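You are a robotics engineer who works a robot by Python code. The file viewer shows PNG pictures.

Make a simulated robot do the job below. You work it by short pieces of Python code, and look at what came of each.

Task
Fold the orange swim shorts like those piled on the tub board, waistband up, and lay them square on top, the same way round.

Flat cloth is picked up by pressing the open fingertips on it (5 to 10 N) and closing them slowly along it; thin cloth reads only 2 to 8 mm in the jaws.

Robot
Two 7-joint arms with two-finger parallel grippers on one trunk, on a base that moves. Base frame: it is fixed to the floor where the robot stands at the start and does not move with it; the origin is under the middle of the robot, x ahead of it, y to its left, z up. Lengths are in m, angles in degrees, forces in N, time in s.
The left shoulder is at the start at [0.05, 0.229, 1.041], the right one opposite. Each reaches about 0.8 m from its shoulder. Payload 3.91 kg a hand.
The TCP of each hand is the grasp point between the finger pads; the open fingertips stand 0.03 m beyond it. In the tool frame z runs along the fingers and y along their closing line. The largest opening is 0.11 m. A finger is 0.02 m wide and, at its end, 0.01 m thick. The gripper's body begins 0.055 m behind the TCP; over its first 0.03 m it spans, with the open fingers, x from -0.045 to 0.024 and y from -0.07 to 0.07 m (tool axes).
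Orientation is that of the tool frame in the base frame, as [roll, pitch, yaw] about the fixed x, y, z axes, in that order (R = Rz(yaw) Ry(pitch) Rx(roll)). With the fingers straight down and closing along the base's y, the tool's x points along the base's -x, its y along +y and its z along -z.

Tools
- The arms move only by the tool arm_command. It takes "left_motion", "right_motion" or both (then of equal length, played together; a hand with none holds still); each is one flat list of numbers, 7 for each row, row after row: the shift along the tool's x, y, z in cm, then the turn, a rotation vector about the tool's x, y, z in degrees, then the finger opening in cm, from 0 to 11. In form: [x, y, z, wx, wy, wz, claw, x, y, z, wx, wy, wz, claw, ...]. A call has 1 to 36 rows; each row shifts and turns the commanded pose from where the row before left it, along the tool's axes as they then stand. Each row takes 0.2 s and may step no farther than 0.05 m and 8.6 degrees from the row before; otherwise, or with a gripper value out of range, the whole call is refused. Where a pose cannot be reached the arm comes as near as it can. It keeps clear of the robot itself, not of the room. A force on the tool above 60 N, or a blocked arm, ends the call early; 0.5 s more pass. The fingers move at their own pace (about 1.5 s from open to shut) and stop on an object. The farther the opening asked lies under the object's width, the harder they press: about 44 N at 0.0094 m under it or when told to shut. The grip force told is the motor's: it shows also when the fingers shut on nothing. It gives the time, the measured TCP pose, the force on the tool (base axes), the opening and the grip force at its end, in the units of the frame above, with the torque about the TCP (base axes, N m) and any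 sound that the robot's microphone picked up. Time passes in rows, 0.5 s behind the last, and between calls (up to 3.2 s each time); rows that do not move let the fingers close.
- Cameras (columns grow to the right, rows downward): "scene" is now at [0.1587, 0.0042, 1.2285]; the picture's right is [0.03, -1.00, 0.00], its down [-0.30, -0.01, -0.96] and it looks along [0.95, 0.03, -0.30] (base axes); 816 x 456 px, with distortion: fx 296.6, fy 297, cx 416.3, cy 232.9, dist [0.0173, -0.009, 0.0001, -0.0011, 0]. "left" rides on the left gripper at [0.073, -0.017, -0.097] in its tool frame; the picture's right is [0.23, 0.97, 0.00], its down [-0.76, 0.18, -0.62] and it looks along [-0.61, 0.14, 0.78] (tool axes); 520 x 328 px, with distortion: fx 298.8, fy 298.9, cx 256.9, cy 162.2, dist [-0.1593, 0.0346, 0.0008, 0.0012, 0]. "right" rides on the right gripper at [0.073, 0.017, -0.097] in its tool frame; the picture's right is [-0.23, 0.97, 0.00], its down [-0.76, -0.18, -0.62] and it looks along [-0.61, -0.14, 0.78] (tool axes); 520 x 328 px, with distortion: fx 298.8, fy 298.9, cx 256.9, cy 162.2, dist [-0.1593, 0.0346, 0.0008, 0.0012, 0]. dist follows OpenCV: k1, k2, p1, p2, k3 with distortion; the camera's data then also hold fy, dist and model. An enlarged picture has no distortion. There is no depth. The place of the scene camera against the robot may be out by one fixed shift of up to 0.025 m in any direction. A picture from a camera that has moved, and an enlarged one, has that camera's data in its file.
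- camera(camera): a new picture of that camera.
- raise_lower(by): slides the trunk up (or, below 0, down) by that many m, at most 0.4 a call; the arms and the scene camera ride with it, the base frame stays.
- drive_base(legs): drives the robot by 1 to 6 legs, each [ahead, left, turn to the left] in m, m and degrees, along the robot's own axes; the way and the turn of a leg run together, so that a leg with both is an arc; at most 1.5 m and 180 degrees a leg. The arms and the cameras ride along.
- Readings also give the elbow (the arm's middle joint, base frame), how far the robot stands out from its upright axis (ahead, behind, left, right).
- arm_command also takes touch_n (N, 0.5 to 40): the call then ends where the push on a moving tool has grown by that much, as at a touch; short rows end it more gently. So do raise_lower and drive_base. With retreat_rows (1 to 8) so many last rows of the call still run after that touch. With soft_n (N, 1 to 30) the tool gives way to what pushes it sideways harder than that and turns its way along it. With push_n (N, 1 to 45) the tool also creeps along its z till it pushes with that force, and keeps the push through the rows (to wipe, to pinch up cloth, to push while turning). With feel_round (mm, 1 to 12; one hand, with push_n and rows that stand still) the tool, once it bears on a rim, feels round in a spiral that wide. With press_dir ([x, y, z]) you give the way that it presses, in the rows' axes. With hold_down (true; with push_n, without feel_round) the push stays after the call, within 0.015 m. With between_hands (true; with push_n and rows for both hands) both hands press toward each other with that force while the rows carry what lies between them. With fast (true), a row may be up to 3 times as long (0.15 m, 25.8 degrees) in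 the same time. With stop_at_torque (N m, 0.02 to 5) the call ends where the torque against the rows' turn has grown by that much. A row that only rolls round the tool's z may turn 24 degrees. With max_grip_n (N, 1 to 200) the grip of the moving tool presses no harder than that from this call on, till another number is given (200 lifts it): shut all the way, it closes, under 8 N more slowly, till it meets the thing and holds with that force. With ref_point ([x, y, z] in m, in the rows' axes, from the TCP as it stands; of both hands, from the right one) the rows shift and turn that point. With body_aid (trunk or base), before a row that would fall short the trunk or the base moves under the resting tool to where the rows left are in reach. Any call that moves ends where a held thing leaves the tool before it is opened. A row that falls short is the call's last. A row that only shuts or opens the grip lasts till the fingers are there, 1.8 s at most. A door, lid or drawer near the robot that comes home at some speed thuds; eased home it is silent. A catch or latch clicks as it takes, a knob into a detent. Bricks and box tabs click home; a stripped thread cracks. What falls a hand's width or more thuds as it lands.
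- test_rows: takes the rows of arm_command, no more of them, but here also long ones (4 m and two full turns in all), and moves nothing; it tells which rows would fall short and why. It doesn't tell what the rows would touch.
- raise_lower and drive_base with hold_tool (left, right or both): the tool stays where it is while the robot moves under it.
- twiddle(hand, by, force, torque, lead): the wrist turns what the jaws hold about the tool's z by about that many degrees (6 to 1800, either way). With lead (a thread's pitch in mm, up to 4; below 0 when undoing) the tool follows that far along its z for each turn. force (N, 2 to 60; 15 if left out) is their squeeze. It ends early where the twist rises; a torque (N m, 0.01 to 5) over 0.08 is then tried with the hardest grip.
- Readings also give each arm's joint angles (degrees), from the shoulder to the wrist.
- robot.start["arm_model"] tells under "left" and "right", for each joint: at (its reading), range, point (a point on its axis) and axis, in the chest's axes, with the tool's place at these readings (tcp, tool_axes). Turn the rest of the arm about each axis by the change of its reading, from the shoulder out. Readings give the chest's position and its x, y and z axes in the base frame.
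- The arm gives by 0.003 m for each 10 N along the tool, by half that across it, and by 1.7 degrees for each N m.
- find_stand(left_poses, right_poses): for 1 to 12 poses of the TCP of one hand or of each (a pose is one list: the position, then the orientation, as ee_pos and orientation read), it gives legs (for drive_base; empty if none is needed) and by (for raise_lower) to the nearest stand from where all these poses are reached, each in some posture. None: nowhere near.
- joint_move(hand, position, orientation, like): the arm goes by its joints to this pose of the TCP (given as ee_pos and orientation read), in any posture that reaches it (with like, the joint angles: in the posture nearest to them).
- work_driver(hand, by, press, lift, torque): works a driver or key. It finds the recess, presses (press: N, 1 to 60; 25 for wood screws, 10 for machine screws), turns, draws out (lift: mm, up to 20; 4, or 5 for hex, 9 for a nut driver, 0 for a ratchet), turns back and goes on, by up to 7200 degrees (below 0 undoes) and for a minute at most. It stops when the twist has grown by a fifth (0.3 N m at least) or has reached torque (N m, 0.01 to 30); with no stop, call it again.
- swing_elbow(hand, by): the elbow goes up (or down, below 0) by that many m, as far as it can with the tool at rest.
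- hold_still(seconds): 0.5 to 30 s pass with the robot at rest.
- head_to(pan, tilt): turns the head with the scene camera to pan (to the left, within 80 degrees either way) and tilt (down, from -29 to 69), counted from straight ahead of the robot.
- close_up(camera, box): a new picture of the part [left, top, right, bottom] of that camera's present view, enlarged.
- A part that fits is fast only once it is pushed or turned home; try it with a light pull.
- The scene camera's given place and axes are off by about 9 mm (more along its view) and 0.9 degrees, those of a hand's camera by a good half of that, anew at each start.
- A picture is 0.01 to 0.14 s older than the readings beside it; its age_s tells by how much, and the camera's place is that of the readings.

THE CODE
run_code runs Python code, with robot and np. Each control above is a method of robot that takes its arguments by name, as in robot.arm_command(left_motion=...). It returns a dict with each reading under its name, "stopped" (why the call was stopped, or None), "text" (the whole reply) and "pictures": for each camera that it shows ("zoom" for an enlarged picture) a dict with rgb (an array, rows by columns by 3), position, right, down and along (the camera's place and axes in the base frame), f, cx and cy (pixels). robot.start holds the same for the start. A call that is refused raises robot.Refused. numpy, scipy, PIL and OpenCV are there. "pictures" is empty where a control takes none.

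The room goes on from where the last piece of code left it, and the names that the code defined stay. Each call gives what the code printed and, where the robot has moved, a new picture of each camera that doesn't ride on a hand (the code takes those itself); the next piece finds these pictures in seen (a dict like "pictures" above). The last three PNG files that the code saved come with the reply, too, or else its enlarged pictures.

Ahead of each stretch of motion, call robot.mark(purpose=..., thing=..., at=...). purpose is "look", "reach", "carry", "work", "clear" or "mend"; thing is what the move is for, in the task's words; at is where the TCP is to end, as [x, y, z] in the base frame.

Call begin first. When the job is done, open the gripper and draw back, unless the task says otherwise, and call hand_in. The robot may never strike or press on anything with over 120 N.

Request:
begin()

```text
The code runs in /workdir/runs/start0.
t: 0.0
left_ee_pos: [0.4865, 0.1259, 1.1132]
left_orientation: [-179.8, 0.2, -179.7]
left_ft_force: [0.0, 0.0, 0.0]
left_moment: [0.0, 0.0, 0.0]
left_opening: 0.11
left_gripper_force: 0.1
left_joint angles: [135.4, 20.7, -115.2, 71.4, -48.6, 98.1, -135.5]
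left_elbow: [0.2639, 0.3221, 1.2459]
right_ee_pos: [0.4042, -0.2597, 1.0398]
right_orientation: [179.5, 0.3, 179.9]
right_ft_force: [0.0, 0.0, 0.0]
right_moment: [0.0, 0.0, 0.0]
right_opening: 0.11
right_gripper_force: 0.1
right_joint angles: [-24.1, 136.0, 38.7, 105.3, -48.7, 83.9, -141.7]
right_elbow: [0.159, -0.4361, 1.246]
trunk travel left (down, up): [-0.261, 0.242]
robot x, y, heading: [-0.0003, -0.0002, 0.1]
stands out: [0.53, 0.3, 0.4, 0.51]
chest position: [-0.0001, 0.0001, 1.0414]
chest axes: [[1.0, 0.0, 0.0], [0.0, 1.0, 0.0], [0.0, 0.0, 1.0]]
head pan, tilt: [1.9, 17.2]
at 0 s; pictures: scene
```

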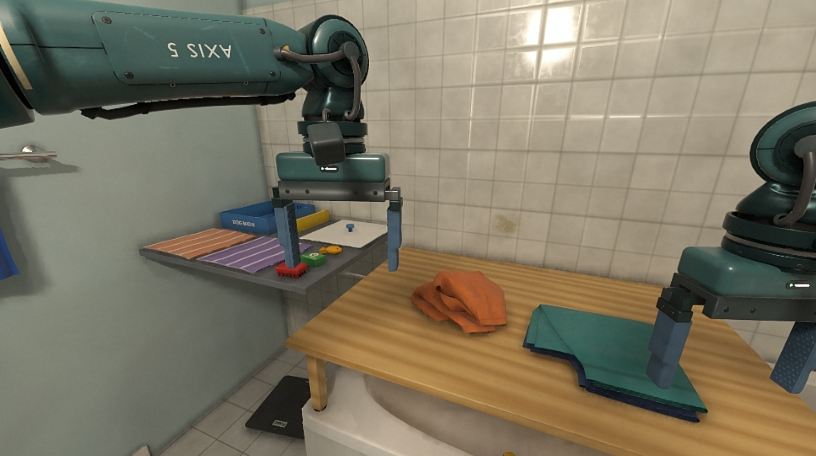

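```python
import json
print(robot.start.keys())
for k,v in robot.start.items():
    if k not in ('pictures','text'): print(k, v)
from PIL import Image
def save(p,name,scale=1):
    im=Image.fromarray(np.asarray(p['rgb']).astype(np.uint8))
    if scale!=1: im=im.resize((int(im.width*scale),int(im.height*scale)),Image.LANCZOS)
    im.save(name)
r=robot.close_up(camera='scene',box=[390,240,740,440]); z0=r['pictures']['zoom']; save(z0,'z0.png')
print({k:v for k,v in z0.items() if k!='rgb'})
r=robot.camera(camera='left'); L0=r['pictures']['left']; save(L0,'l0.png',2)
r=robot.camera(camera='right'); R0=r['pictures']['right']; save(R0,'r0.png',2)
print({k:v for k,v in L0.items() if k!='rgb'})
print({k:v for k,v in R0.items() if k!='rgb'})
print({k:v for k,v in robot.start['pictures']['scene'].items() if k!='rgb'})
```

```text
dict_keys(['stopped', 'text', 't', 'left_ee_pos', 'left_orientation', 'left_ft_force', 'left_moment', 'left_opening', 'left_gripper_force', 'left_joint angles', 'left_elbow', 'right_ee_pos', 'right_orientation', 'right_ft_force', 'right_moment', 'right_opening', 'right_gripper_force', 'right_joint angles', 'right_elbow', 'trunk travel left (down, up)', 'robot x, y, heading', 'stands out', 'chest position', 'chest axes', 'head pan, tilt', 'pictures', 'arm_model'])
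stopped None
t 0.0
left_ee_pos [0.4865, 0.1259, 1.1132]
left_orientation [-179.8, 0.2, -179.7]
left_ft_force [0.0, 0.0, 0.0]
left_moment [0.0, 0.0, 0.0]
left_opening 0.11
left_gripper_force 0.1
left_joint angles [135.4, 20.7, -115.2, 71.4, -48.6, 98.1, -135.5]
left_elbow [0.2639, 0.3221, 1.2459]
right_ee_pos [0.4042, -0.2597, 1.0398]
right_orientation [179.5, 0.3, 179.9]
right_ft_force [0.0, 0.0, 0.0]
right_moment [0.0, 0.0, 0.0]
right_opening 0.11
right_gripper_force 0.1
right_joint angles [-24.1, 136.0, 38.7, 105.3, -48.7, 83.9, -141.7]
right_elbow [0.159, -0.4361, 1.246]
trunk travel left (down, up) [-0.261, 0.242]
robot x, y, heading [-0.0003, -0.0002, 0.1]
stands out [0.53, 0.3, 0.4, 0.51]
chest position [-0.0001, 0.0001, 1.0414]
chest axes [[1.0, 0.0, 0.0], [0.0, 1.0, 0.0], [0.0, 0.0, 1.0]]
head pan, tilt [1.9, 17.2]
arm_model {'left': {'at': [135.45, 20.71, -115.17, 71.44, -48.62, 98.06, -135.51], 'range': [[-66.0, 170.0], [-23.0, 147.0], [-147.0, 147.0], [2.0, 144.0], [-164.0, 164.0], [-115.0, 115.0], [-172.0, 172.0]], 'point': [[0.05, 0.1646, 0.0], [0.05, 0.229, 0.0], [0.111, 0.2619, 0.062], [0.264, 0.3217, 0.2052], [0.3411, 0.2675, 0.2323], [0.4858, 0.1268, 0.262], [0.486, 0.1266, 0.207]], 'axis': [[0.0, -1.0, 0.0], [-0.7126, 0.0, 0.7016], [-0.6562, -0.3536, -0.6666], [0.5395, 0.3978, -0.7421], [-0.709, 0.69, -0.1455], [0.6974, 0.7167, 0.0004], [-0.0041, 0.0035, 1.0]], 'slides': [False, False, False, False, False, False, False], 'tcp': [0.4866, 0.1261, 0.072], 'tool_axes': [[-1.0, -0.0047, -0.0041], [-0.0047, 1.0, -0.0035], [0.0041, -0.0035, -1.0]]}, 'right': {'at': [-24.08, 135.96, 38.7, 105.3, -48.69, 83.89, -141.65], 'range': [[-66.0, 170.0], [-23.0, 147.0], [-147.0, 147.0], [2.0, 144.0], [-164.0, 164.0], [-115.0, 115.0], [-172.0, 172.0]], 'point': [[0.05, -0.1646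, 0.0], [0.05, -0.229, 0.0], [0.0773, -0.2937, 0.061], [0.1587, -0.4355, 0.205], [0.244, -0.3873, 0.2087], [0.4033, -0.2615, 0.1888], [0.4036, -0.261, 0.1338]], 'axis': [[0.0, -1.0, 0.0], [-0.913, 0.0, 0.408], [0.2932, -0.6952, 0.6563], [-0.3495, 0.561, 0.7504], [0.7809, 0.6169, -0.0975], [-0.6196, 0.7849, 0.0044], [0.0044, 0.0091, -0.9999]], 'slides': [False, False, False, False, False, False, False], 'tcp': [0.4042, -0.2598, -0.0011], 'tool_axes': [[-1.0, 0.0011, -0.0044], [0.0011, 1.0, 0.0091], [0.0044, 0.0091, -0.9999]]}}
{'position': array([0.1587, 0.0042, 1.2285]), 'right': array([ 0.0325, -0.9995,  0.    ]), 'down': array([-0.2957, -0.0096, -0.9552]), 'along': array([ 0.9547,  0.031 , -0.2958]), 'f': 673.1, 'cx': 70.3, 'cy': -16.1, 'age_s': 0.037}
{'position': array([0.4134, 0.1087, 1.2103]), 'right': array([-0.2318,  0.9727, -0.0046]), 'down': array([0.7581, 0.1836, 0.6258]), 'along': array([ 0.6096,  0.1415, -0.7799]), 'f': 298.8, 'cx': 256.9, 'cy': 162.2, 'fy': 298.9, 'dist': array([-0.1593,  0.0346,  0.0008,  0.0012,  0.    ]), 'model': 'radial', 'age_s': 0.045}
{'position': array([ 0.3307, -0.2435,  1.1371]), 'right': array([0.2284, 0.9736, 0.0096]), 'down': array([ 0.7586, -0.1841,  0.625 ]), 'along': array([ 0.6103, -0.1355, -0.7805]), 'f': 298.8, 'cx': 256.9, 'cy': 162.2, 'fy': 298.9, 'dist': array([-0.1593,  0.0346,  0.0008,  0.0012,  0.    ]), 'model': 'radial', 'age_s': 0.044}
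{'position': array([0.1587, 0.0042, 1.2285]), 'right': array([ 0.0325, -0.9995,  0.    ]), 'down': array([-0.2957, -0.0096, -0.9552]), 'along': array([ 0.9547,  0.031 , -0.2958]), 'f': 296.6, 'cx': 416.3, 'cy': 232.9, 'fy': 297.0, 'dist': array([ 0.0173, -0.009 ,  0.0001, -0.0011,  0.    ]), 'model': 'radial', 'age_s': 0.037}
at 0 s; pictures: z0.png, l0.png, r0.png
```

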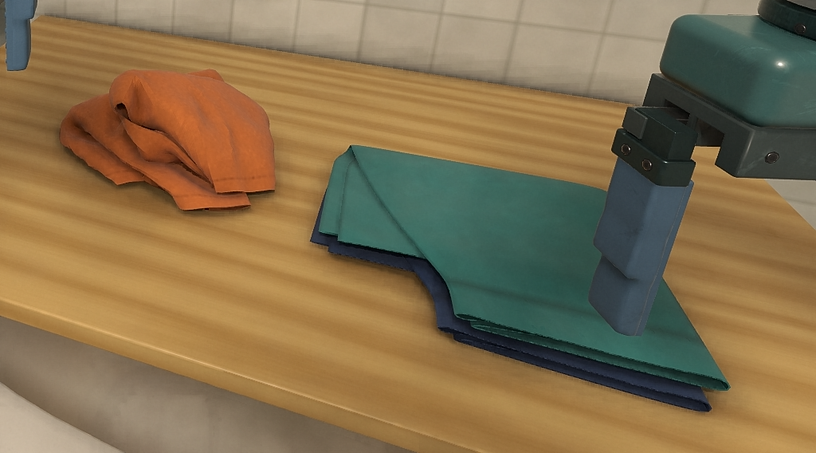

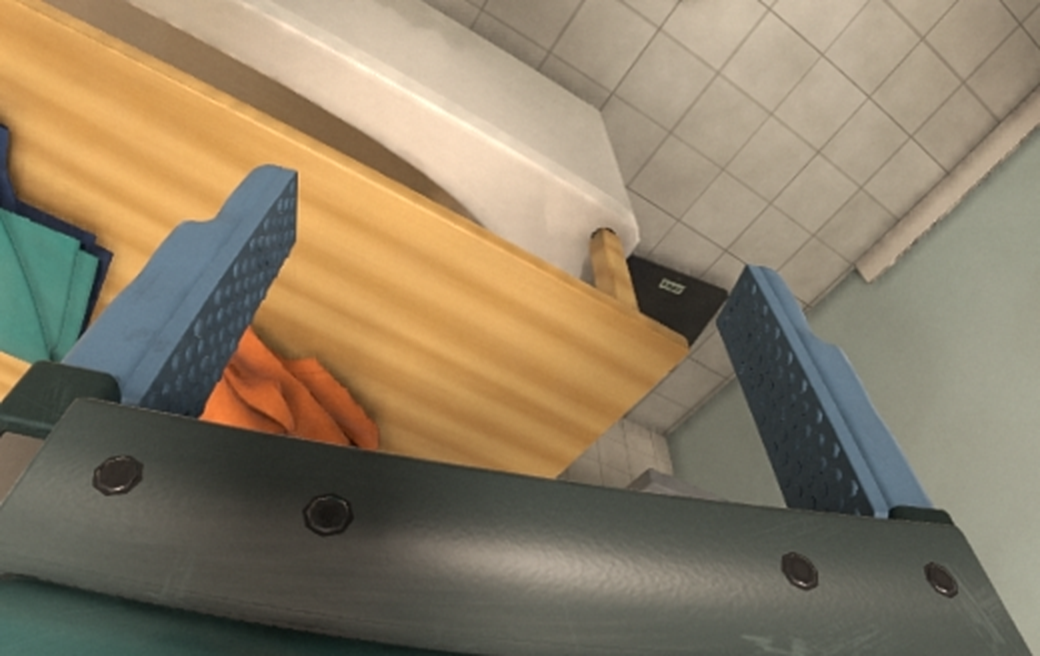

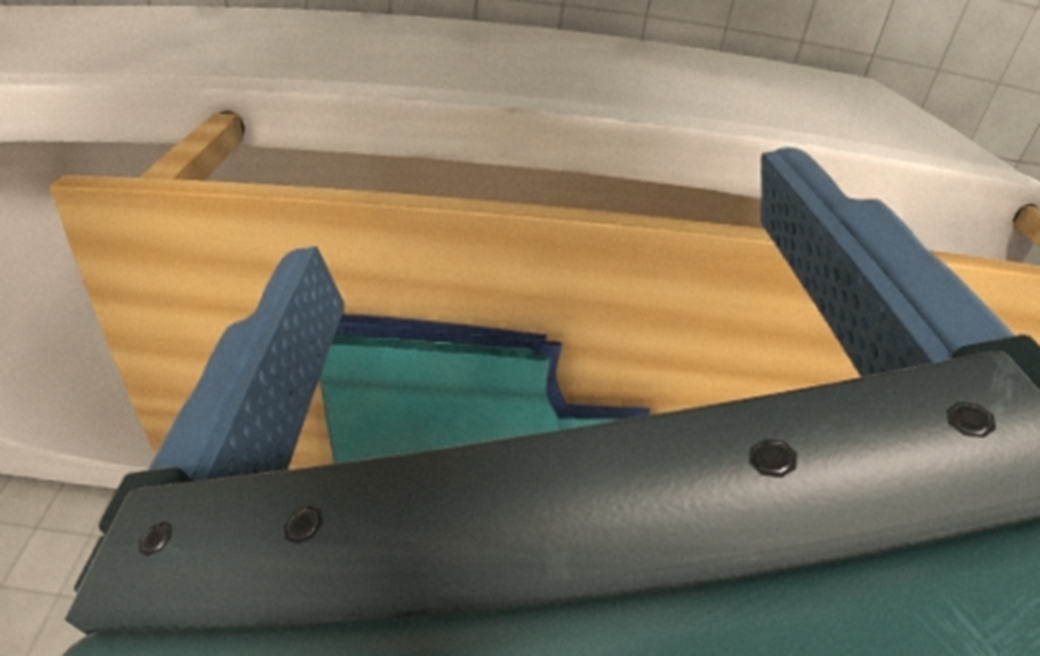

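```python
r=robot.close_up(camera='scene',box=[510,290,650,400]); z1=r['pictures']['zoom']; save(z1,'z1.png',1.5)
r=robot.close_up(camera='scene',box=[570,340,720,430]); z2=r['pictures']['zoom']; save(z2,'z2.png',1.5)
r=robot.close_up(camera='scene',box=[395,255,530,345]); z3=r['pictures']['zoom']; save(z3,'z3.png',1.5)
print(z1['rgb'].shape)
```

```text
(453, 816, 3)
at 0 s; pictures: z1.png, z2.png, z3.png
```

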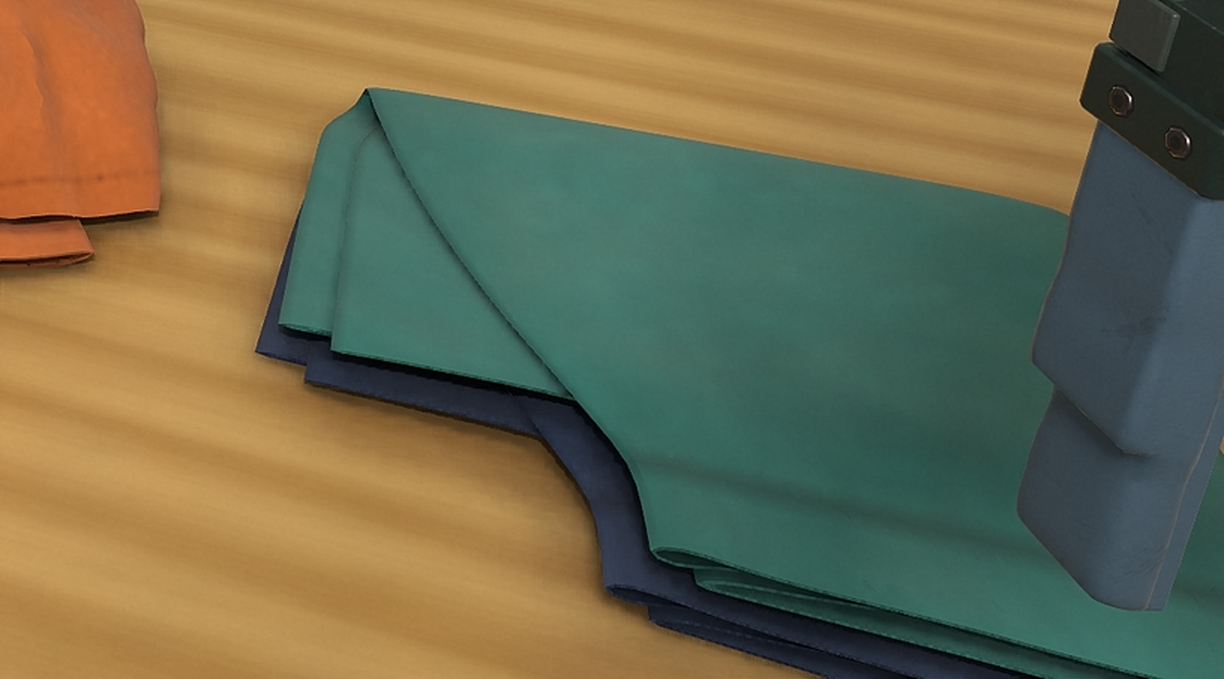

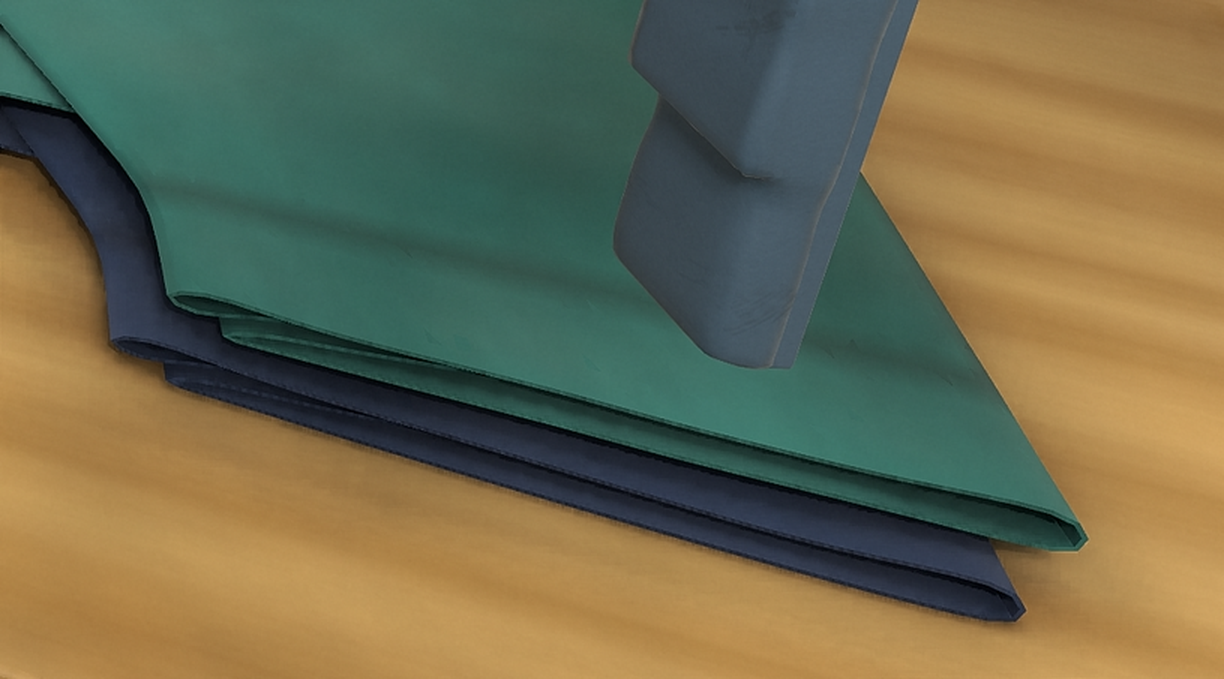

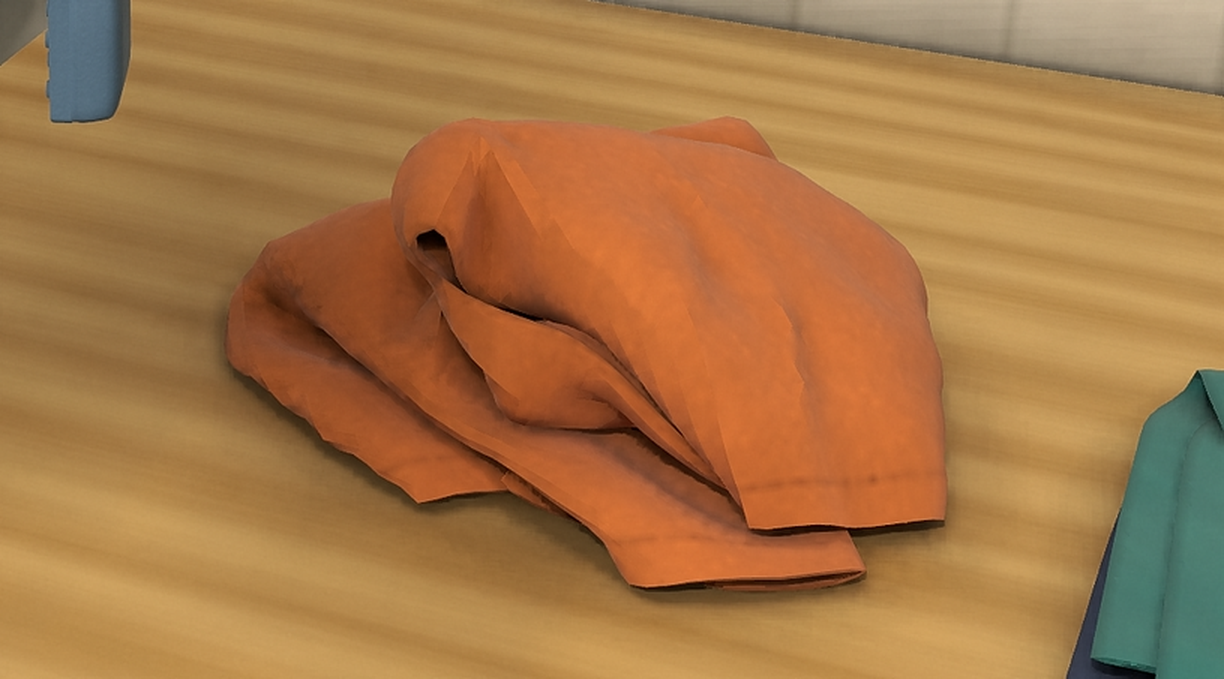

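```python
import cv2
def Kof(p):
    return np.array([[p['f'],0,p['cx']],[0,p.get('fy',p['f']),p['cy']],[0,0,1.]])
def Rof(p): return np.array([p['right'],p['down'],p['along']],float)
def ray(p,u,v):
    d=np.array(p.get('dist',np.zeros(5)),float)
    xy=cv2.undistortPointsIter(np.array([[[u,v]]],float),Kof(p),d,None,None,(3,100,1e-9))[0,0]
    w=Rof(p).T@np.array([xy[0],xy[1],1.]); return np.array(p['position'],float),w/np.linalg.norm(w)
def onz(p,u,v,z):
    o,w=ray(p,u,v); return o+w*(z-o[2])/w[2]
def proj(p,P):
    P=np.atleast_2d(np.array(P,float)); c=(P-np.array(p['position']))@Rof(p).T
    x=c[:,0]/c[:,2]; y=c[:,1]/c[:,2]; d=np.array(p.get('dist',np.zeros(5)),float)
    r2=x*x+y*y; k=1+d[0]*r2+d[1]*r2*r2
    xd=x*k+2*d[2]*x*y+d[3]*(r2+2*x*x); yd=y*k+d[2]*(r2+2*y*y)+2*d[3]*x*y
    uv=np.stack([p['f']*xd+p['cx'],p.get('fy',p['f'])*yd+p['cy']],1)
    uv[(c[:,2]<=0.01)|(r2>4)]=-1e4
    return uv
def tri(*obs):
    A=np.zeros((3,3)); b=np.zeros(3); rs=[]
    for p,u,v in obs:
        o,w=ray(p,u,v); M=np.eye(3)-np.outer(w,w); A+=M; b+=M@o; rs.append((o,M))
    X=np.linalg.solve(A,b); return X,[float(np.linalg.norm(M@(X-o))) for o,M in rs]
S0=robot.start['pictures']['scene']
print('corner',tri((S0,288.5,341),(L0,688/2,347/2)))
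print('navy leg corner',tri((z1,256/1.5,352/1.5),(L0,112/2,252/2),(R0,648/2,409/2)))
print('navy leg corner',tri((z1,256/1.5,352/1.5),(L0,112/2,252/2)))
print('navy leg corner',tri((z1,256/1.5,352/1.5),(R0,648/2,409/2)))
print('navy waist',tri((z1,605/1.5,590/1.5),(R0,561/2,343/2)))
print('green waist',tri((z1,650/1.5,550/1.5),(R0,549/2,357/2)))
```

```text
corner (array([0.72474093, 0.32964019, 0.79584345]), [0.015747624860870904, 0.015747624860870814])
navy leg corner (array([ 0.77052659, -0.21660452,  0.75146319]), [0.015099459627937238, 0.00980476306419661, 0.008638055249052945])
navy leg corner (array([ 0.81022877, -0.24208835,  0.71653438]), [0.008259842880573222, 0.00825984288057327])
navy leg corner (array([ 0.72097212, -0.21332372,  0.79064152]), [0.0018891210681767333, 0.001889121068176782])
navy waist (array([ 0.60168238, -0.27198096,  0.81283791]), [0.005549120298069207, 0.005549120298069085])
green waist (array([ 0.59828574, -0.28064076,  0.82984094]), [0.004953213118062247, 0.00495321311806241])
at 0 s; pictures: none, as the robot has not moved
```

```python
from scipy.spatial.transform import Rotation as Rot
from PIL import ImageDraw
def Rm(o): return Rot.from_euler('xyz',o,degrees=True).as_matrix()
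st=robot.start
def tips(st,h):
    R=Rm(st[h+'_orientation']); p=np.array(st[h+'_ee_pos']); w=st[h+'_opening']/2
    out=[]
    for s in (1,-1):
        for x,y in ((0.01,0),(-0.01,0),(-0.01,0.01),(0.01,0.01)):
            out.append(p+R@np.array([x,s*(w+y),0.03]))
    return np.array(out)
def draw(p,pts,name,scale=1.5,col=(255,0,0)):
    im=Image.fromarray(p['rgb']).resize((int(p['rgb'].shape[1]*scale),int(p['rgb'].shape[0]*scale)),Image.LANCZOS)
    d=ImageDraw.Draw(im)
    for u,v in (proj(p,pts)+0.5)*scale: d.ellipse([u-3,v-3,u+3,v+3],outline=col)
    im.save(name)
za=robot.close_up(camera='scene',box=[265,200,415,285])['pictures']['zoom']
zb=robot.close_up(camera='scene',box=[636,310,816,411])['pictures']['zoom']
draw(za,tips(st,'left'),'a.png'); draw(zb,tips(st,'right'),'b.png')
print(proj(za,tips(st,'left'))*1.5, proj(zb,tips(st,'right'))*1.5)
draw(R0,tips(st,'right'),'c.png',2)
```

```text
[[ 98.19341592 555.48187309]
 [159.32664915 502.15536835]
 [ 96.18756806 501.67910685]
 [ 31.67975024 554.93883325]
 [836.65180371 561.51089465]
 [859.98405379 507.44046495]
 [924.24255611 507.9251703 ]
 [904.40954325 562.06409152]] [[  52.61459932  468.16499296]
 [ -37.17512901  367.86609146]
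 [-103.2152527   365.80699236]
 [ -17.96149006  465.86114172]
 [ 838.95123544  493.83378033]
 [ 698.02653421  390.78932357]
 [ 765.66985482  392.89840957]
 [ 911.35814212  496.19739587]]
at 0 s; pictures: a.png, b.png, c.png
```

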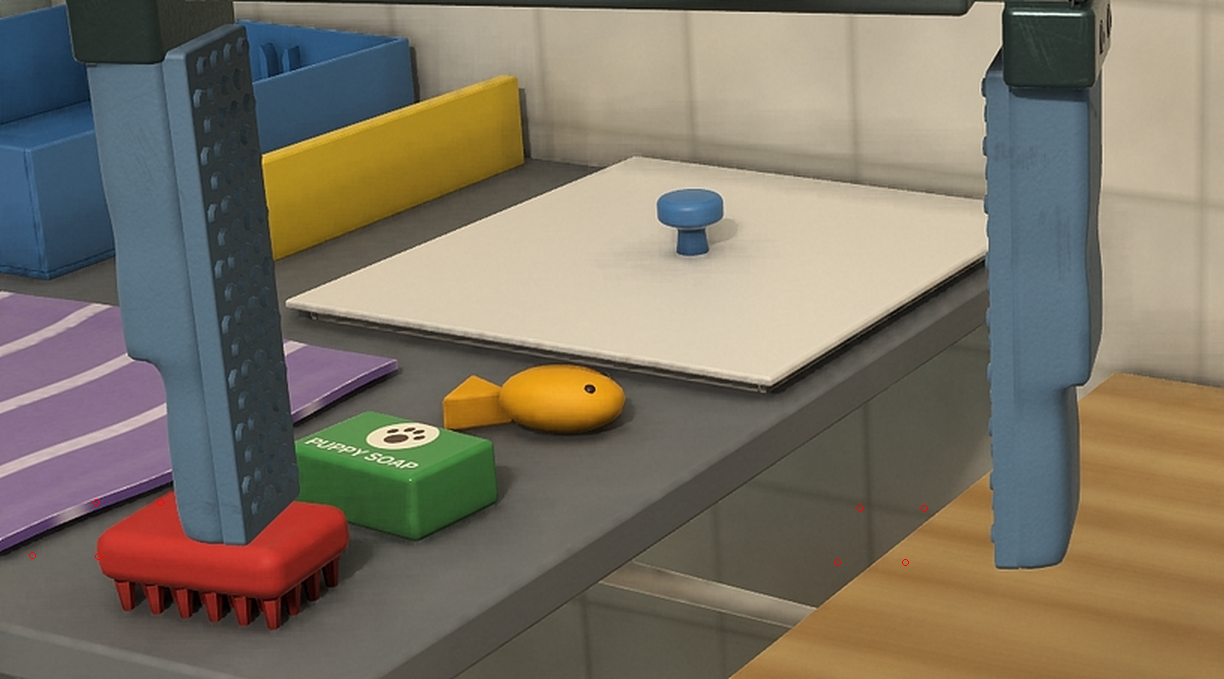

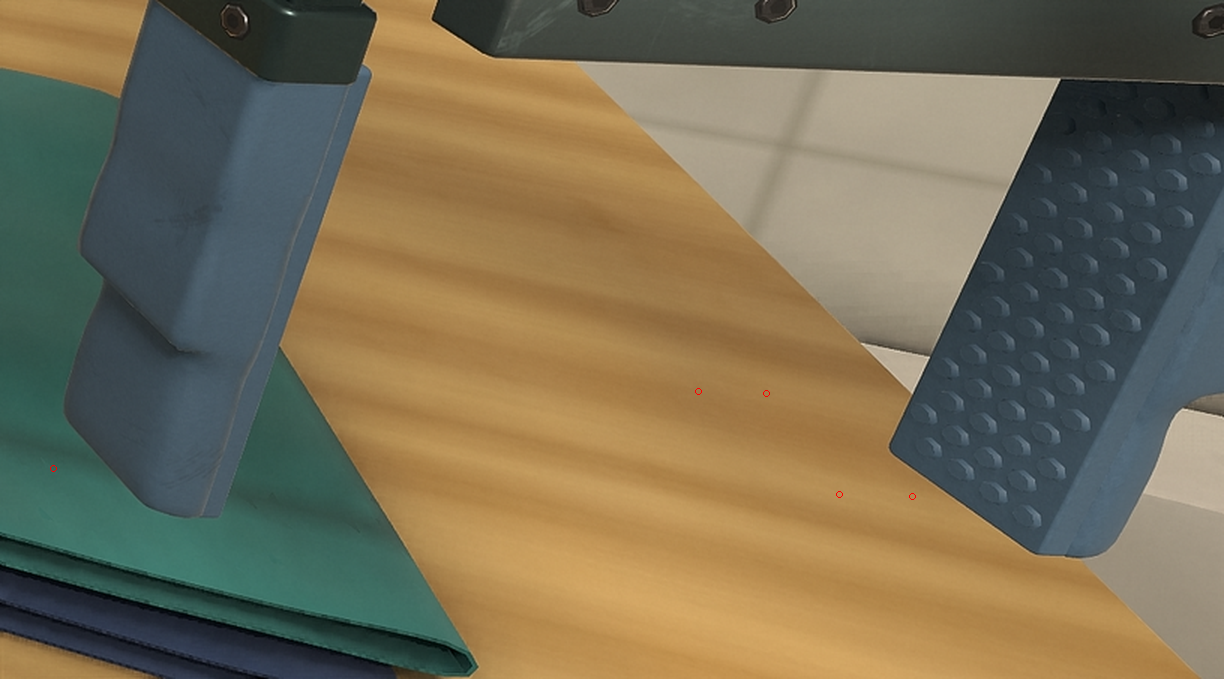

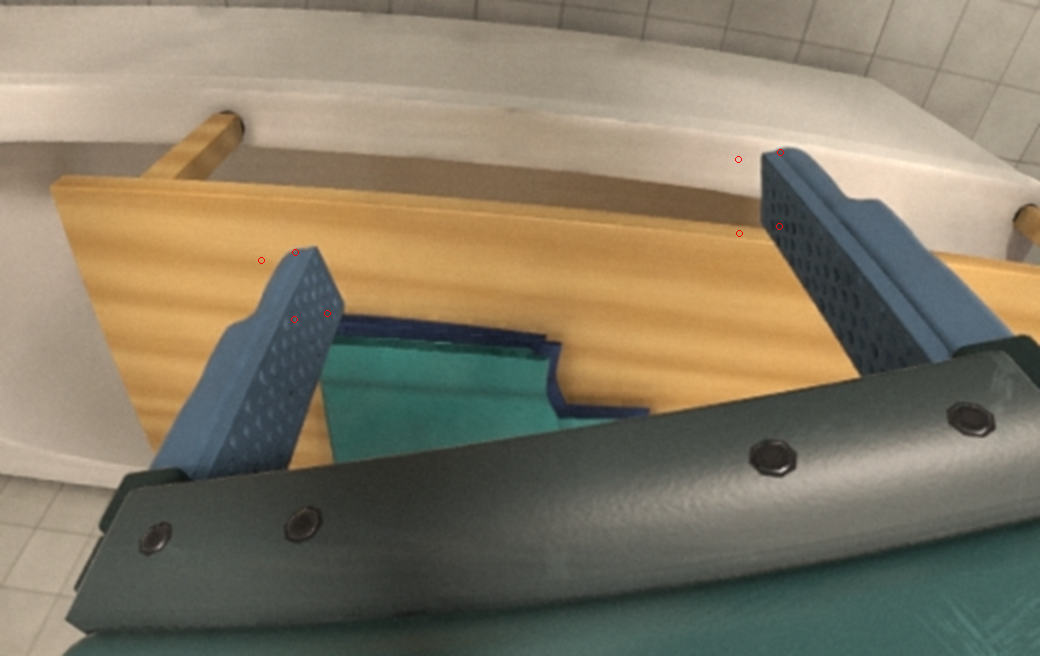

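```python
from scipy.optimize import least_squares
CAL={'scene':np.zeros(6),'left':np.zeros(6),'right':np.zeros(6)}
def corr(p,cam,c=None):
    c=CAL[cam] if c is None else c
    q=dict(p); R=Rof(p)
    if cam=='scene':
        q['position']=np.array(p['position'])+c[:3]
    else:
        q['position']=np.array(p['position'])+R.T@c[:3]
    R2=Rot.from_rotvec(c[3:]).as_matrix()@R
    q['right'],q['down'],q['along']=R2
    return q
tl=tips(st,'left'); tr=tips(st,'right')
def px(u,v,s): return np.array([u/s-0.5+0.5/s,v/s-0.5+0.5/s])
known=[('scene',za,tl[0],px(246,543,1.5)),('scene',za,tl[1],px(299,497,1.5)),('scene',za,tl[4],px(997,567,1.5)),
('scene',zb,tr[0],px(219,516,1.5)),('scene',zb,tr[4],px(1037,555,1.5)),('scene',zb,tr[5],px(889,448,1.5)),
('right',R0,tr[4],px(316,247,2)),('right',R0,tr[5],px(344,303,2)),('right',R0,tr[0],px(762,154,2)),('right',R0,tr[1],px(761,224,2)),
('left',L0,tl[4],px(297,170,2)),('left',L0,tl[5],px(296,243,2)),('left',L0,tl[0],px(748,265,2)),('left',L0,tl[1],px(716,322,2))]
zc=robot.close_up(camera='scene',box=[270,320,406,396])['pictures']['zoom']; save(zc,'a.png',1.5)
zl=robot.close_up(camera='left',box=[270,100,400,200])['pictures']['zoom']; save(zl,'b.png',1.5)
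zr=robot.close_up(camera='right',box=[160,140,340,240])['pictures']['zoom']; save(zr,'c.png',1.5)
```

```text
at 0 s; pictures: a.png, b.png, c.png
```

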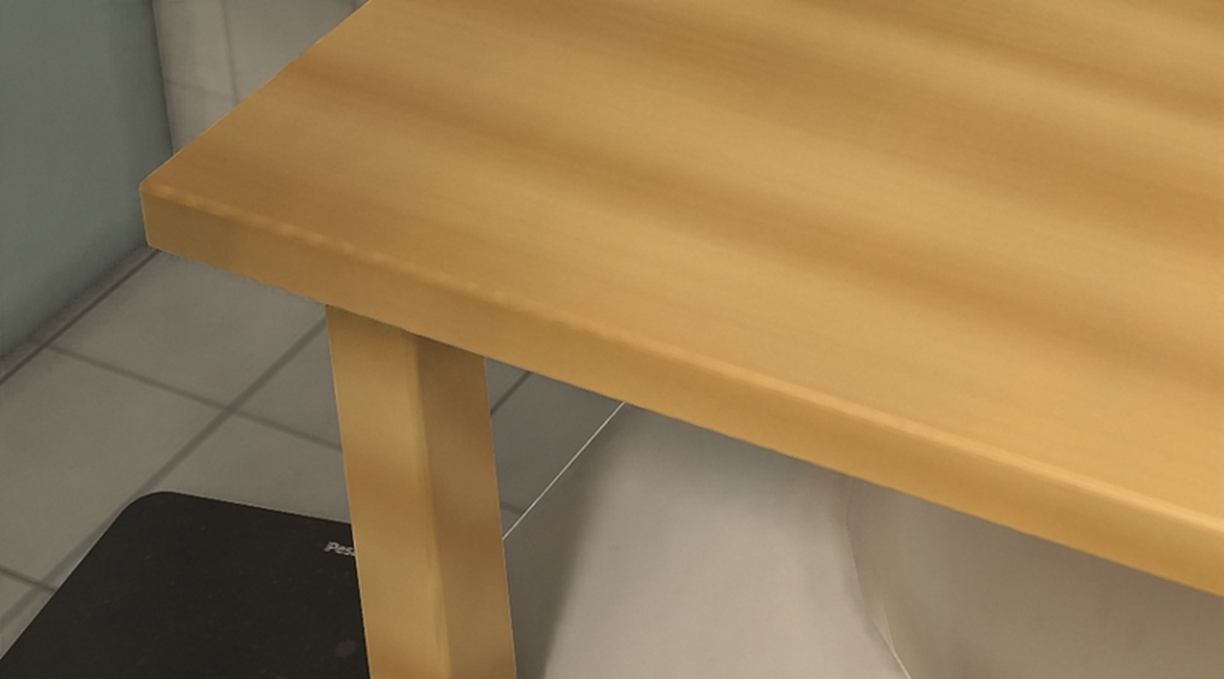

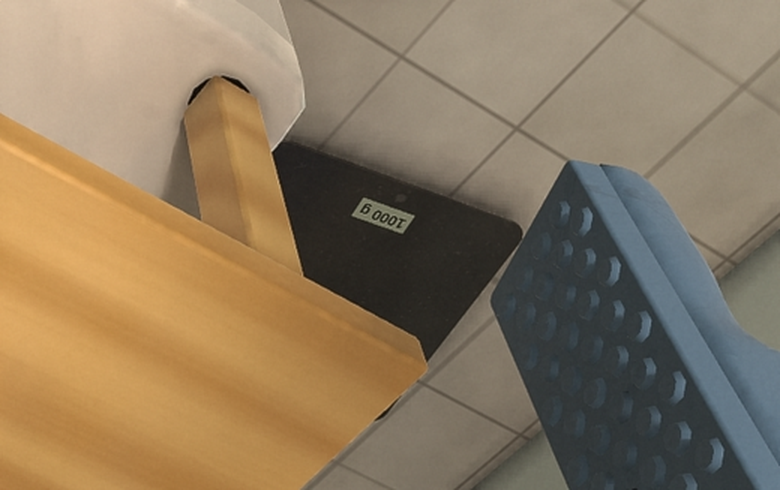

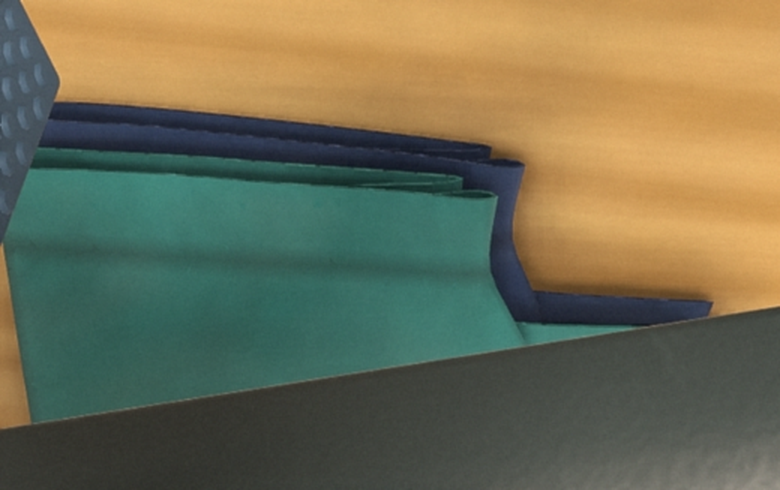

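```python
shared=[[('scene',zc,px(141,184,1.5)),('left',zl,px(427,367,1.5))],
[('scene',z1,px(305,381,1.5)),('right',zr,px(713,303,1.5))],
[('scene',z1,px(605,588,1.5)),('right',zr,px(524,164,1.5))],
[('scene',z1,px(650,550,1.5)),('right',zr,px(497,195,1.5))],
[('scene',z1,px(694,572,1.5)),('right',zr,px(463,179,1.5))],
[('scene',z1,px(647,610,1.5)),('right',zr,px(490,148,1.5))],
[('scene',z1,px(256,352,1.5)),('left',L0,px(112,252,2))],
[('scene',z1,px(280,325,1.5)),('left',L0,px(98,257,2))],
[('scene',z1,px(305,381,1.5)),('left',L0,px(96,236,2))],
]
def fit(known,shared,verbose=True):
    X0=[tri(*[(corr(p,c),*uv) for c,p,uv in s])[0] for s in shared]
    def res(x):
        C={'scene':x[:6],'left':x[6:12],'right':x[12:18]}
        r=[x[:3]/0.02,x[3:6]/0.012,x[6:9]/0.004,x[9:12]/0.007,x[12:15]/0.004,x[15:18]/0.007]
        for c,p,P,uv in known:
            q=corr(p,c,C[c]); dist=np.linalg.norm(P-q['position'])
            sig=(0.002 if c=='scene' else 0.0007)/dist*p['f']
            r.append((proj(q,P)[0]-uv)/sig)
        for i,s in enumerate(shared):
            P=x[18+3*i:21+3*i]
            for c,p,uv in s:
                q=corr(p,c,C[c]); r.append((proj(q,P)[0]-uv)/(0.004*p['f']))
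        return np.concatenate(r)
    o=least_squares(res,np.concatenate([CAL['scene'],CAL['left'],CAL['right']]+X0),loss='soft_l1')
    x=o.x
    if verbose:
        np.set_printoptions(precision=4,suppress=True,linewidth=150)
        print(x[:18].reshape(3,6)); print(x[18:].reshape(-1,3)); print(np.round(o.fun,1))
    return x
x=fit(known,shared)
CAL={'scene':x[:6],'left':x[6:12],'right':x[12:18]}
def topview(ps,z,x0,x1,y0,y1,res=0.001,name='top.png',grid=0.05,F=None):
    # picture up = +x, left = +y ; F maps (x,y) of view frame into base
    xs=np.arange(x1,x0,-res); ys=np.arange(y1,y0,-res)
    Y,X=np.meshgrid(ys,xs); P=np.stack([X.ravel(),Y.ravel(),np.full(X.size,z)],1)
    if F is not None: P=F(P)
    out=np.zeros((len(xs),len(ys),3),np.uint8)
    for p in ps:
        uv=proj(p,P).astype(np.float32); h,w=p['rgb'].shape[:2]
        m=((uv[:,0]>=0)&(uv[:,0]<w-1)&(uv[:,1]>=0)&(uv[:,1]<h-1)).reshape(X.shape)
        im=cv2.remap(np.ascontiguousarray(p['rgb']),uv[:,0].reshape(X.shape),uv[:,1].reshape(X.shape),cv2.INTER_CUBIC)
        out[m]=im[m]
    raw=out.copy()
    im=Image.fromarray(out); d=ImageDraw.Draw(im,'RGBA')
    if grid:
        for gx in np.arange(np.ceil(x0/grid)*grid,x1,grid):
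            v=(x1-gx)/res; d.line([0,v,im.width,v],fill=(255,255,255,60)); d.text((2,v-11),'%.2f'%gx,fill=(255,255,255,255))
        for gy in np.arange(np.ceil(y0/grid)*grid,y1,grid):
            u=(y1-gy)/res; d.line([u,0,u,im.height],fill=(255,255,255,60)); d.text((u+2,2),'%.2f'%gy,fill=(255,255,255,255))
    im.save(name); return raw
_=topview([corr(p,'scene') for p in (S0,z0,z3,z1,z2)],0.79,0.35,1.4,-0.95,0.45,0.0012)
```

```text
[[ 0.0035  0.019   0.0019  0.0067  0.0119  0.012 ]
 [-0.0017 -0.0032  0.0023  0.0001  0.0035  0.0005]
 [-0.0053  0.0014  0.0006  0.0024  0.0006  0.0011]]
[[ 0.744   0.3582  0.7711]
 [ 0.7455 -0.2153  0.7665]
 [ 0.6491 -0.2798  0.7677]
 [ 0.6489 -0.2911  0.7832]
 [ 0.6422 -0.3023  0.78  ]
 [ 0.6433 -0.2913  0.7634]
 [ 0.7638 -0.2031  0.7627]
 [ 0.7623 -0.2099  0.776 ]
 [ 0.749  -0.2171  0.7622]]
[ 0.2  0.9  0.1  0.6  1.   1.  -0.4 -0.8  0.6  0.   0.5  0.1 -1.3  0.4  0.1  0.3  0.1  0.2  0.   0.5  0.3 -0.1 -0.7 -0.1  0.6 -0.2  0.2  0.1 -0.6
 -0.3 -0.4 -1.2  0.5  1.  -0.3 -0.7 -0.1  0.8  0.2 -0.3  0.1  0.2  0.  -0.9 -0.4  0.7 -0.1 -0.  -0.1 -0.  -0.1 -0.5 -0.1 -0.4 -0.1 -0.2 -0.1 -0.2
 -0.  -0.1 -0.  -0.1  0.1  0.5  0.2  0.4  0.1  0.4  0.2  0.4 -0.   0.  -0.   0.  -0.1  0.1 -0.1  0.1  0.  -0.   0.  -0. ]
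at 0 s; pictures: top.png
```

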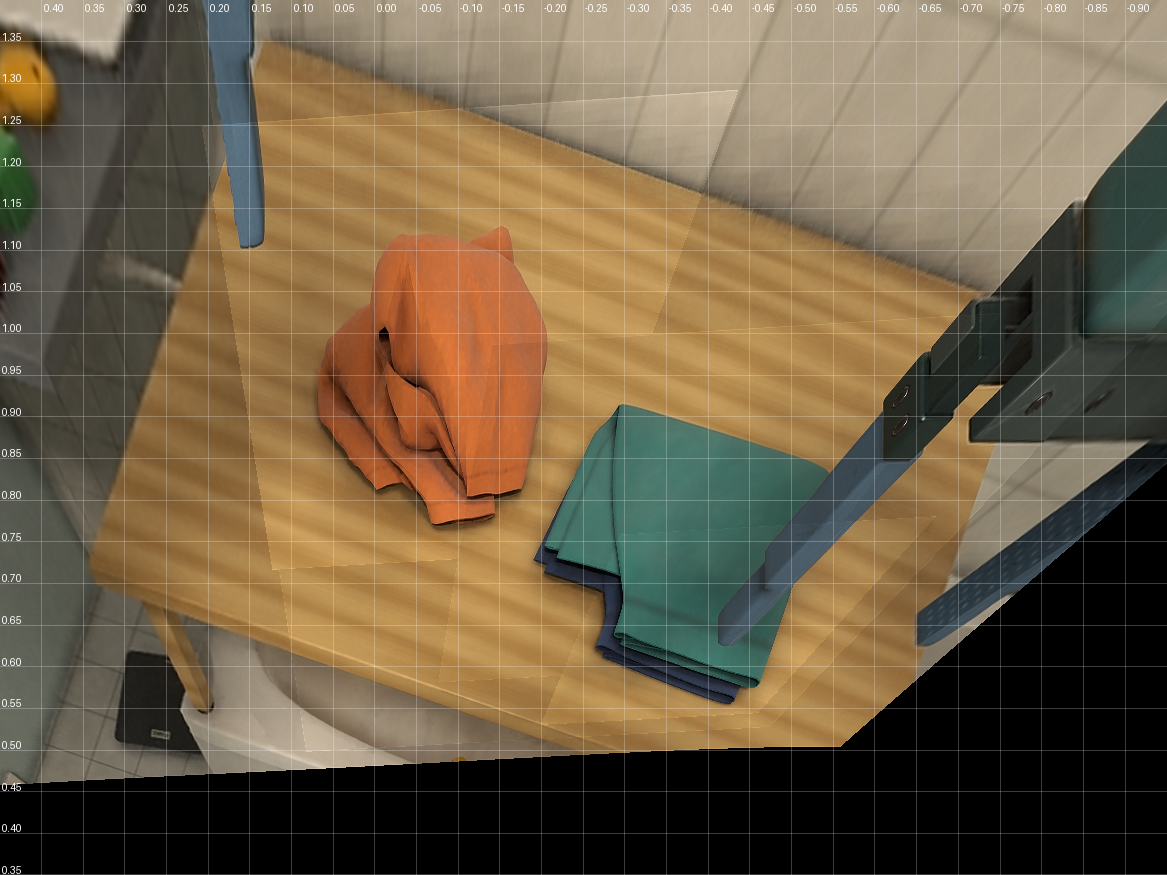

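```python
ZT=0.76
Sc=corr(S0,'scene'); Rc=corr(R0,'right'); Lc=corr(L0,'left')
A=onz(corr(zc,'scene'),*px(141,184,1.5),ZT); B=onz(Rc,*px(52,187,2),ZT)
print(A,B,onz(Rc,*px(150,450,2),ZT),onz(corr(zc,'scene'),*px(1224,530,1.5),ZT))
print('far left',onz(corr(za,'scene'),*px(1117,373,1.5),ZT),'right edge',onz(corr(zb,'scene'),*px(578,62,1.5),ZT),onz(corr(zb,'scene'),*px(1200,678,1.5),ZT))
TH=np.arctan2((A-B)[1],(A-B)[0])-np.pi/2; print(np.degrees(TH))
def RZ(a): c,s=np.cos(a),np.sin(a); return np.array([[c,-s,0],[s,c,0],[0,0,1.]])
TH=np.radians(-19)
W=lambda P: np.asarray(P,float)@RZ(TH).T   # board axes -> base
Bd=lambda P: np.asarray(P,float)@RZ(TH)    # base -> board axes
print(Bd(A),Bd(B))
_=topview([corr(p,'scene') for p in (S0,z0,z3,z1,z2)],ZT,0.45,1.4,-0.6,0.7,0.0011,F=W)
_=topview([corr(p,'scene') for p in (S0,z0,z3,z1,z2)],ZT+0.02,0.6,1.1,-0.35,0.15,0.0006,F=W,name='top2.png')
```

```text
[0.758  0.3661 0.76  ] [ 0.417  -0.6215  0.76  ] [ 0.7018 -0.7276  0.76  ] [0.6525 0.0624 0.76  ]
far left [1.4321 0.1381 0.76  ] right edge [ 0.9163 -0.7972  0.76  ] [ 0.6143 -0.6917  0.76  ]
-19.045758260555218
[0.5975 0.593  0.76  ] [ 0.5966 -0.4519  0.76  ]
at 0 s; pictures: top.png, top2.png
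```

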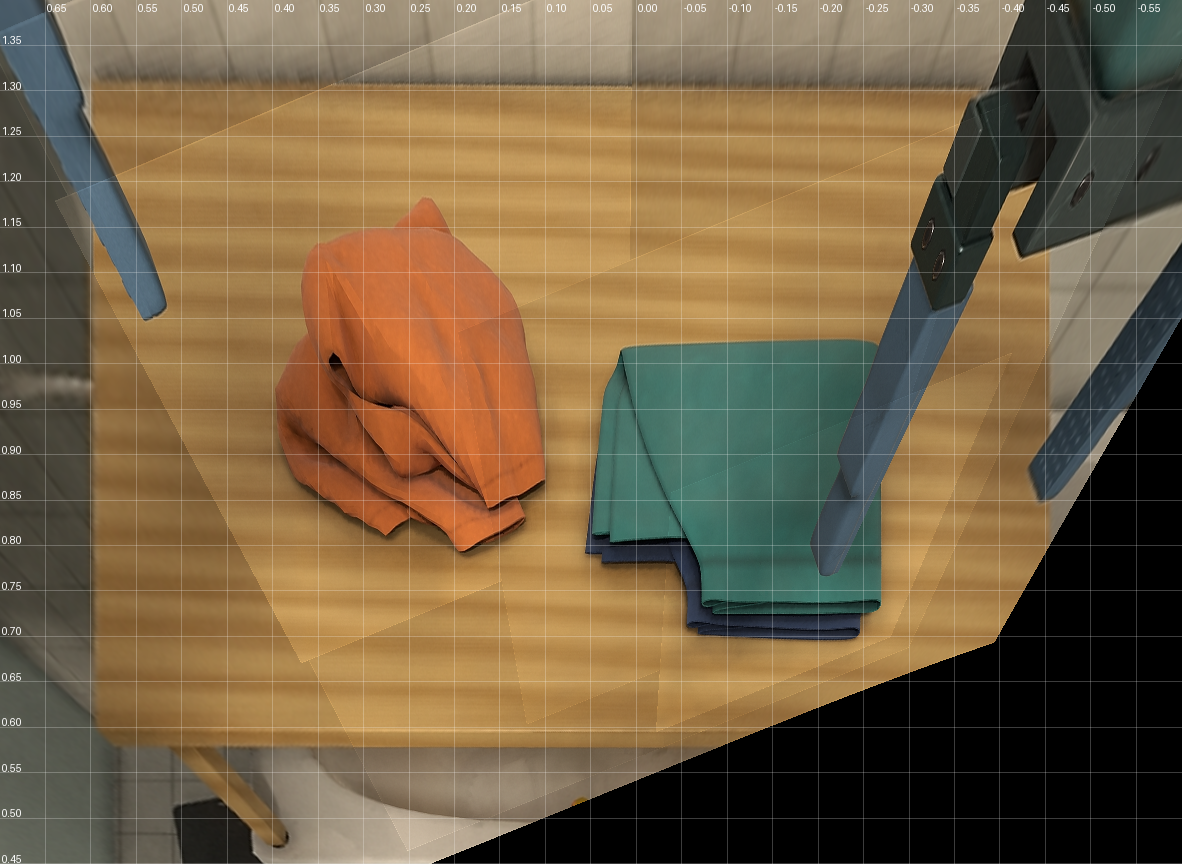

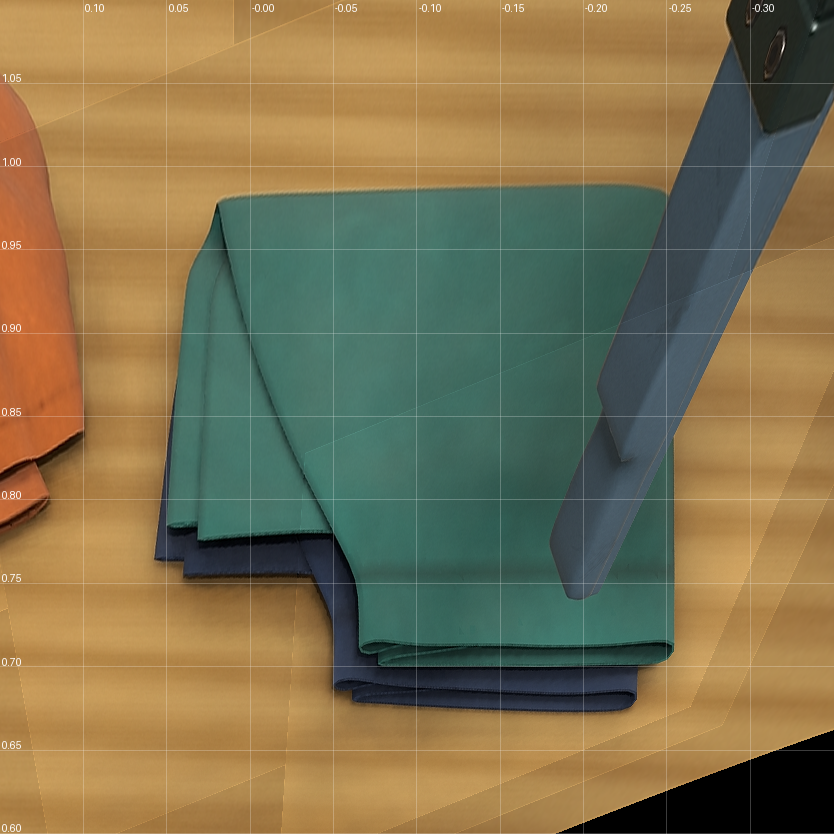

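```python
_=topview([Sc,Lc],0.0,-0.2,2.0,-0.8,1.6,0.0025,F=W,grid=0.1,name='a.png')
_=topview([Rc],0.0,-0.2,2.0,-1.2,1.2,0.0025,F=W,grid=0.1,name='b.png')
save(S0,'c.png',1.7)
print('leg foot',Bd(tri((Sc,319,410),(corr(zl,'left'),*px(218,76,1.5)))[0]))
for P in ([0.9,0.3,0.79],[1.0,0.3,0.79]):
    p=W(P); print(robot.find_stand(left_poses=[[*p,180,0,161]]))
```

```text
leg foot [0.6025 0.5149 0.5713]
{'stopped': None, 'text': 'legs: [[0.3, 0.075, 0.0], [0.0, 0.0, -60.0]]\nby: 0.0', 'legs': [[0.3, 0.075, 0.0], [0.0, 0.0, -60.0]], 'by': 0.0, 'pictures': {}}
{'stopped': None, 'text': 'legs: [[0.375, 0.225, 0.0], [0.0, 0.0, -90.0]]\nby: 0.0', 'legs': [[0.375, 0.225, 0.0], [0.0, 0.0, -90.0]], 'by': 0.0, 'pictures': {}}
at 0 s; pictures: scene, a.png, b.png, c.png
```

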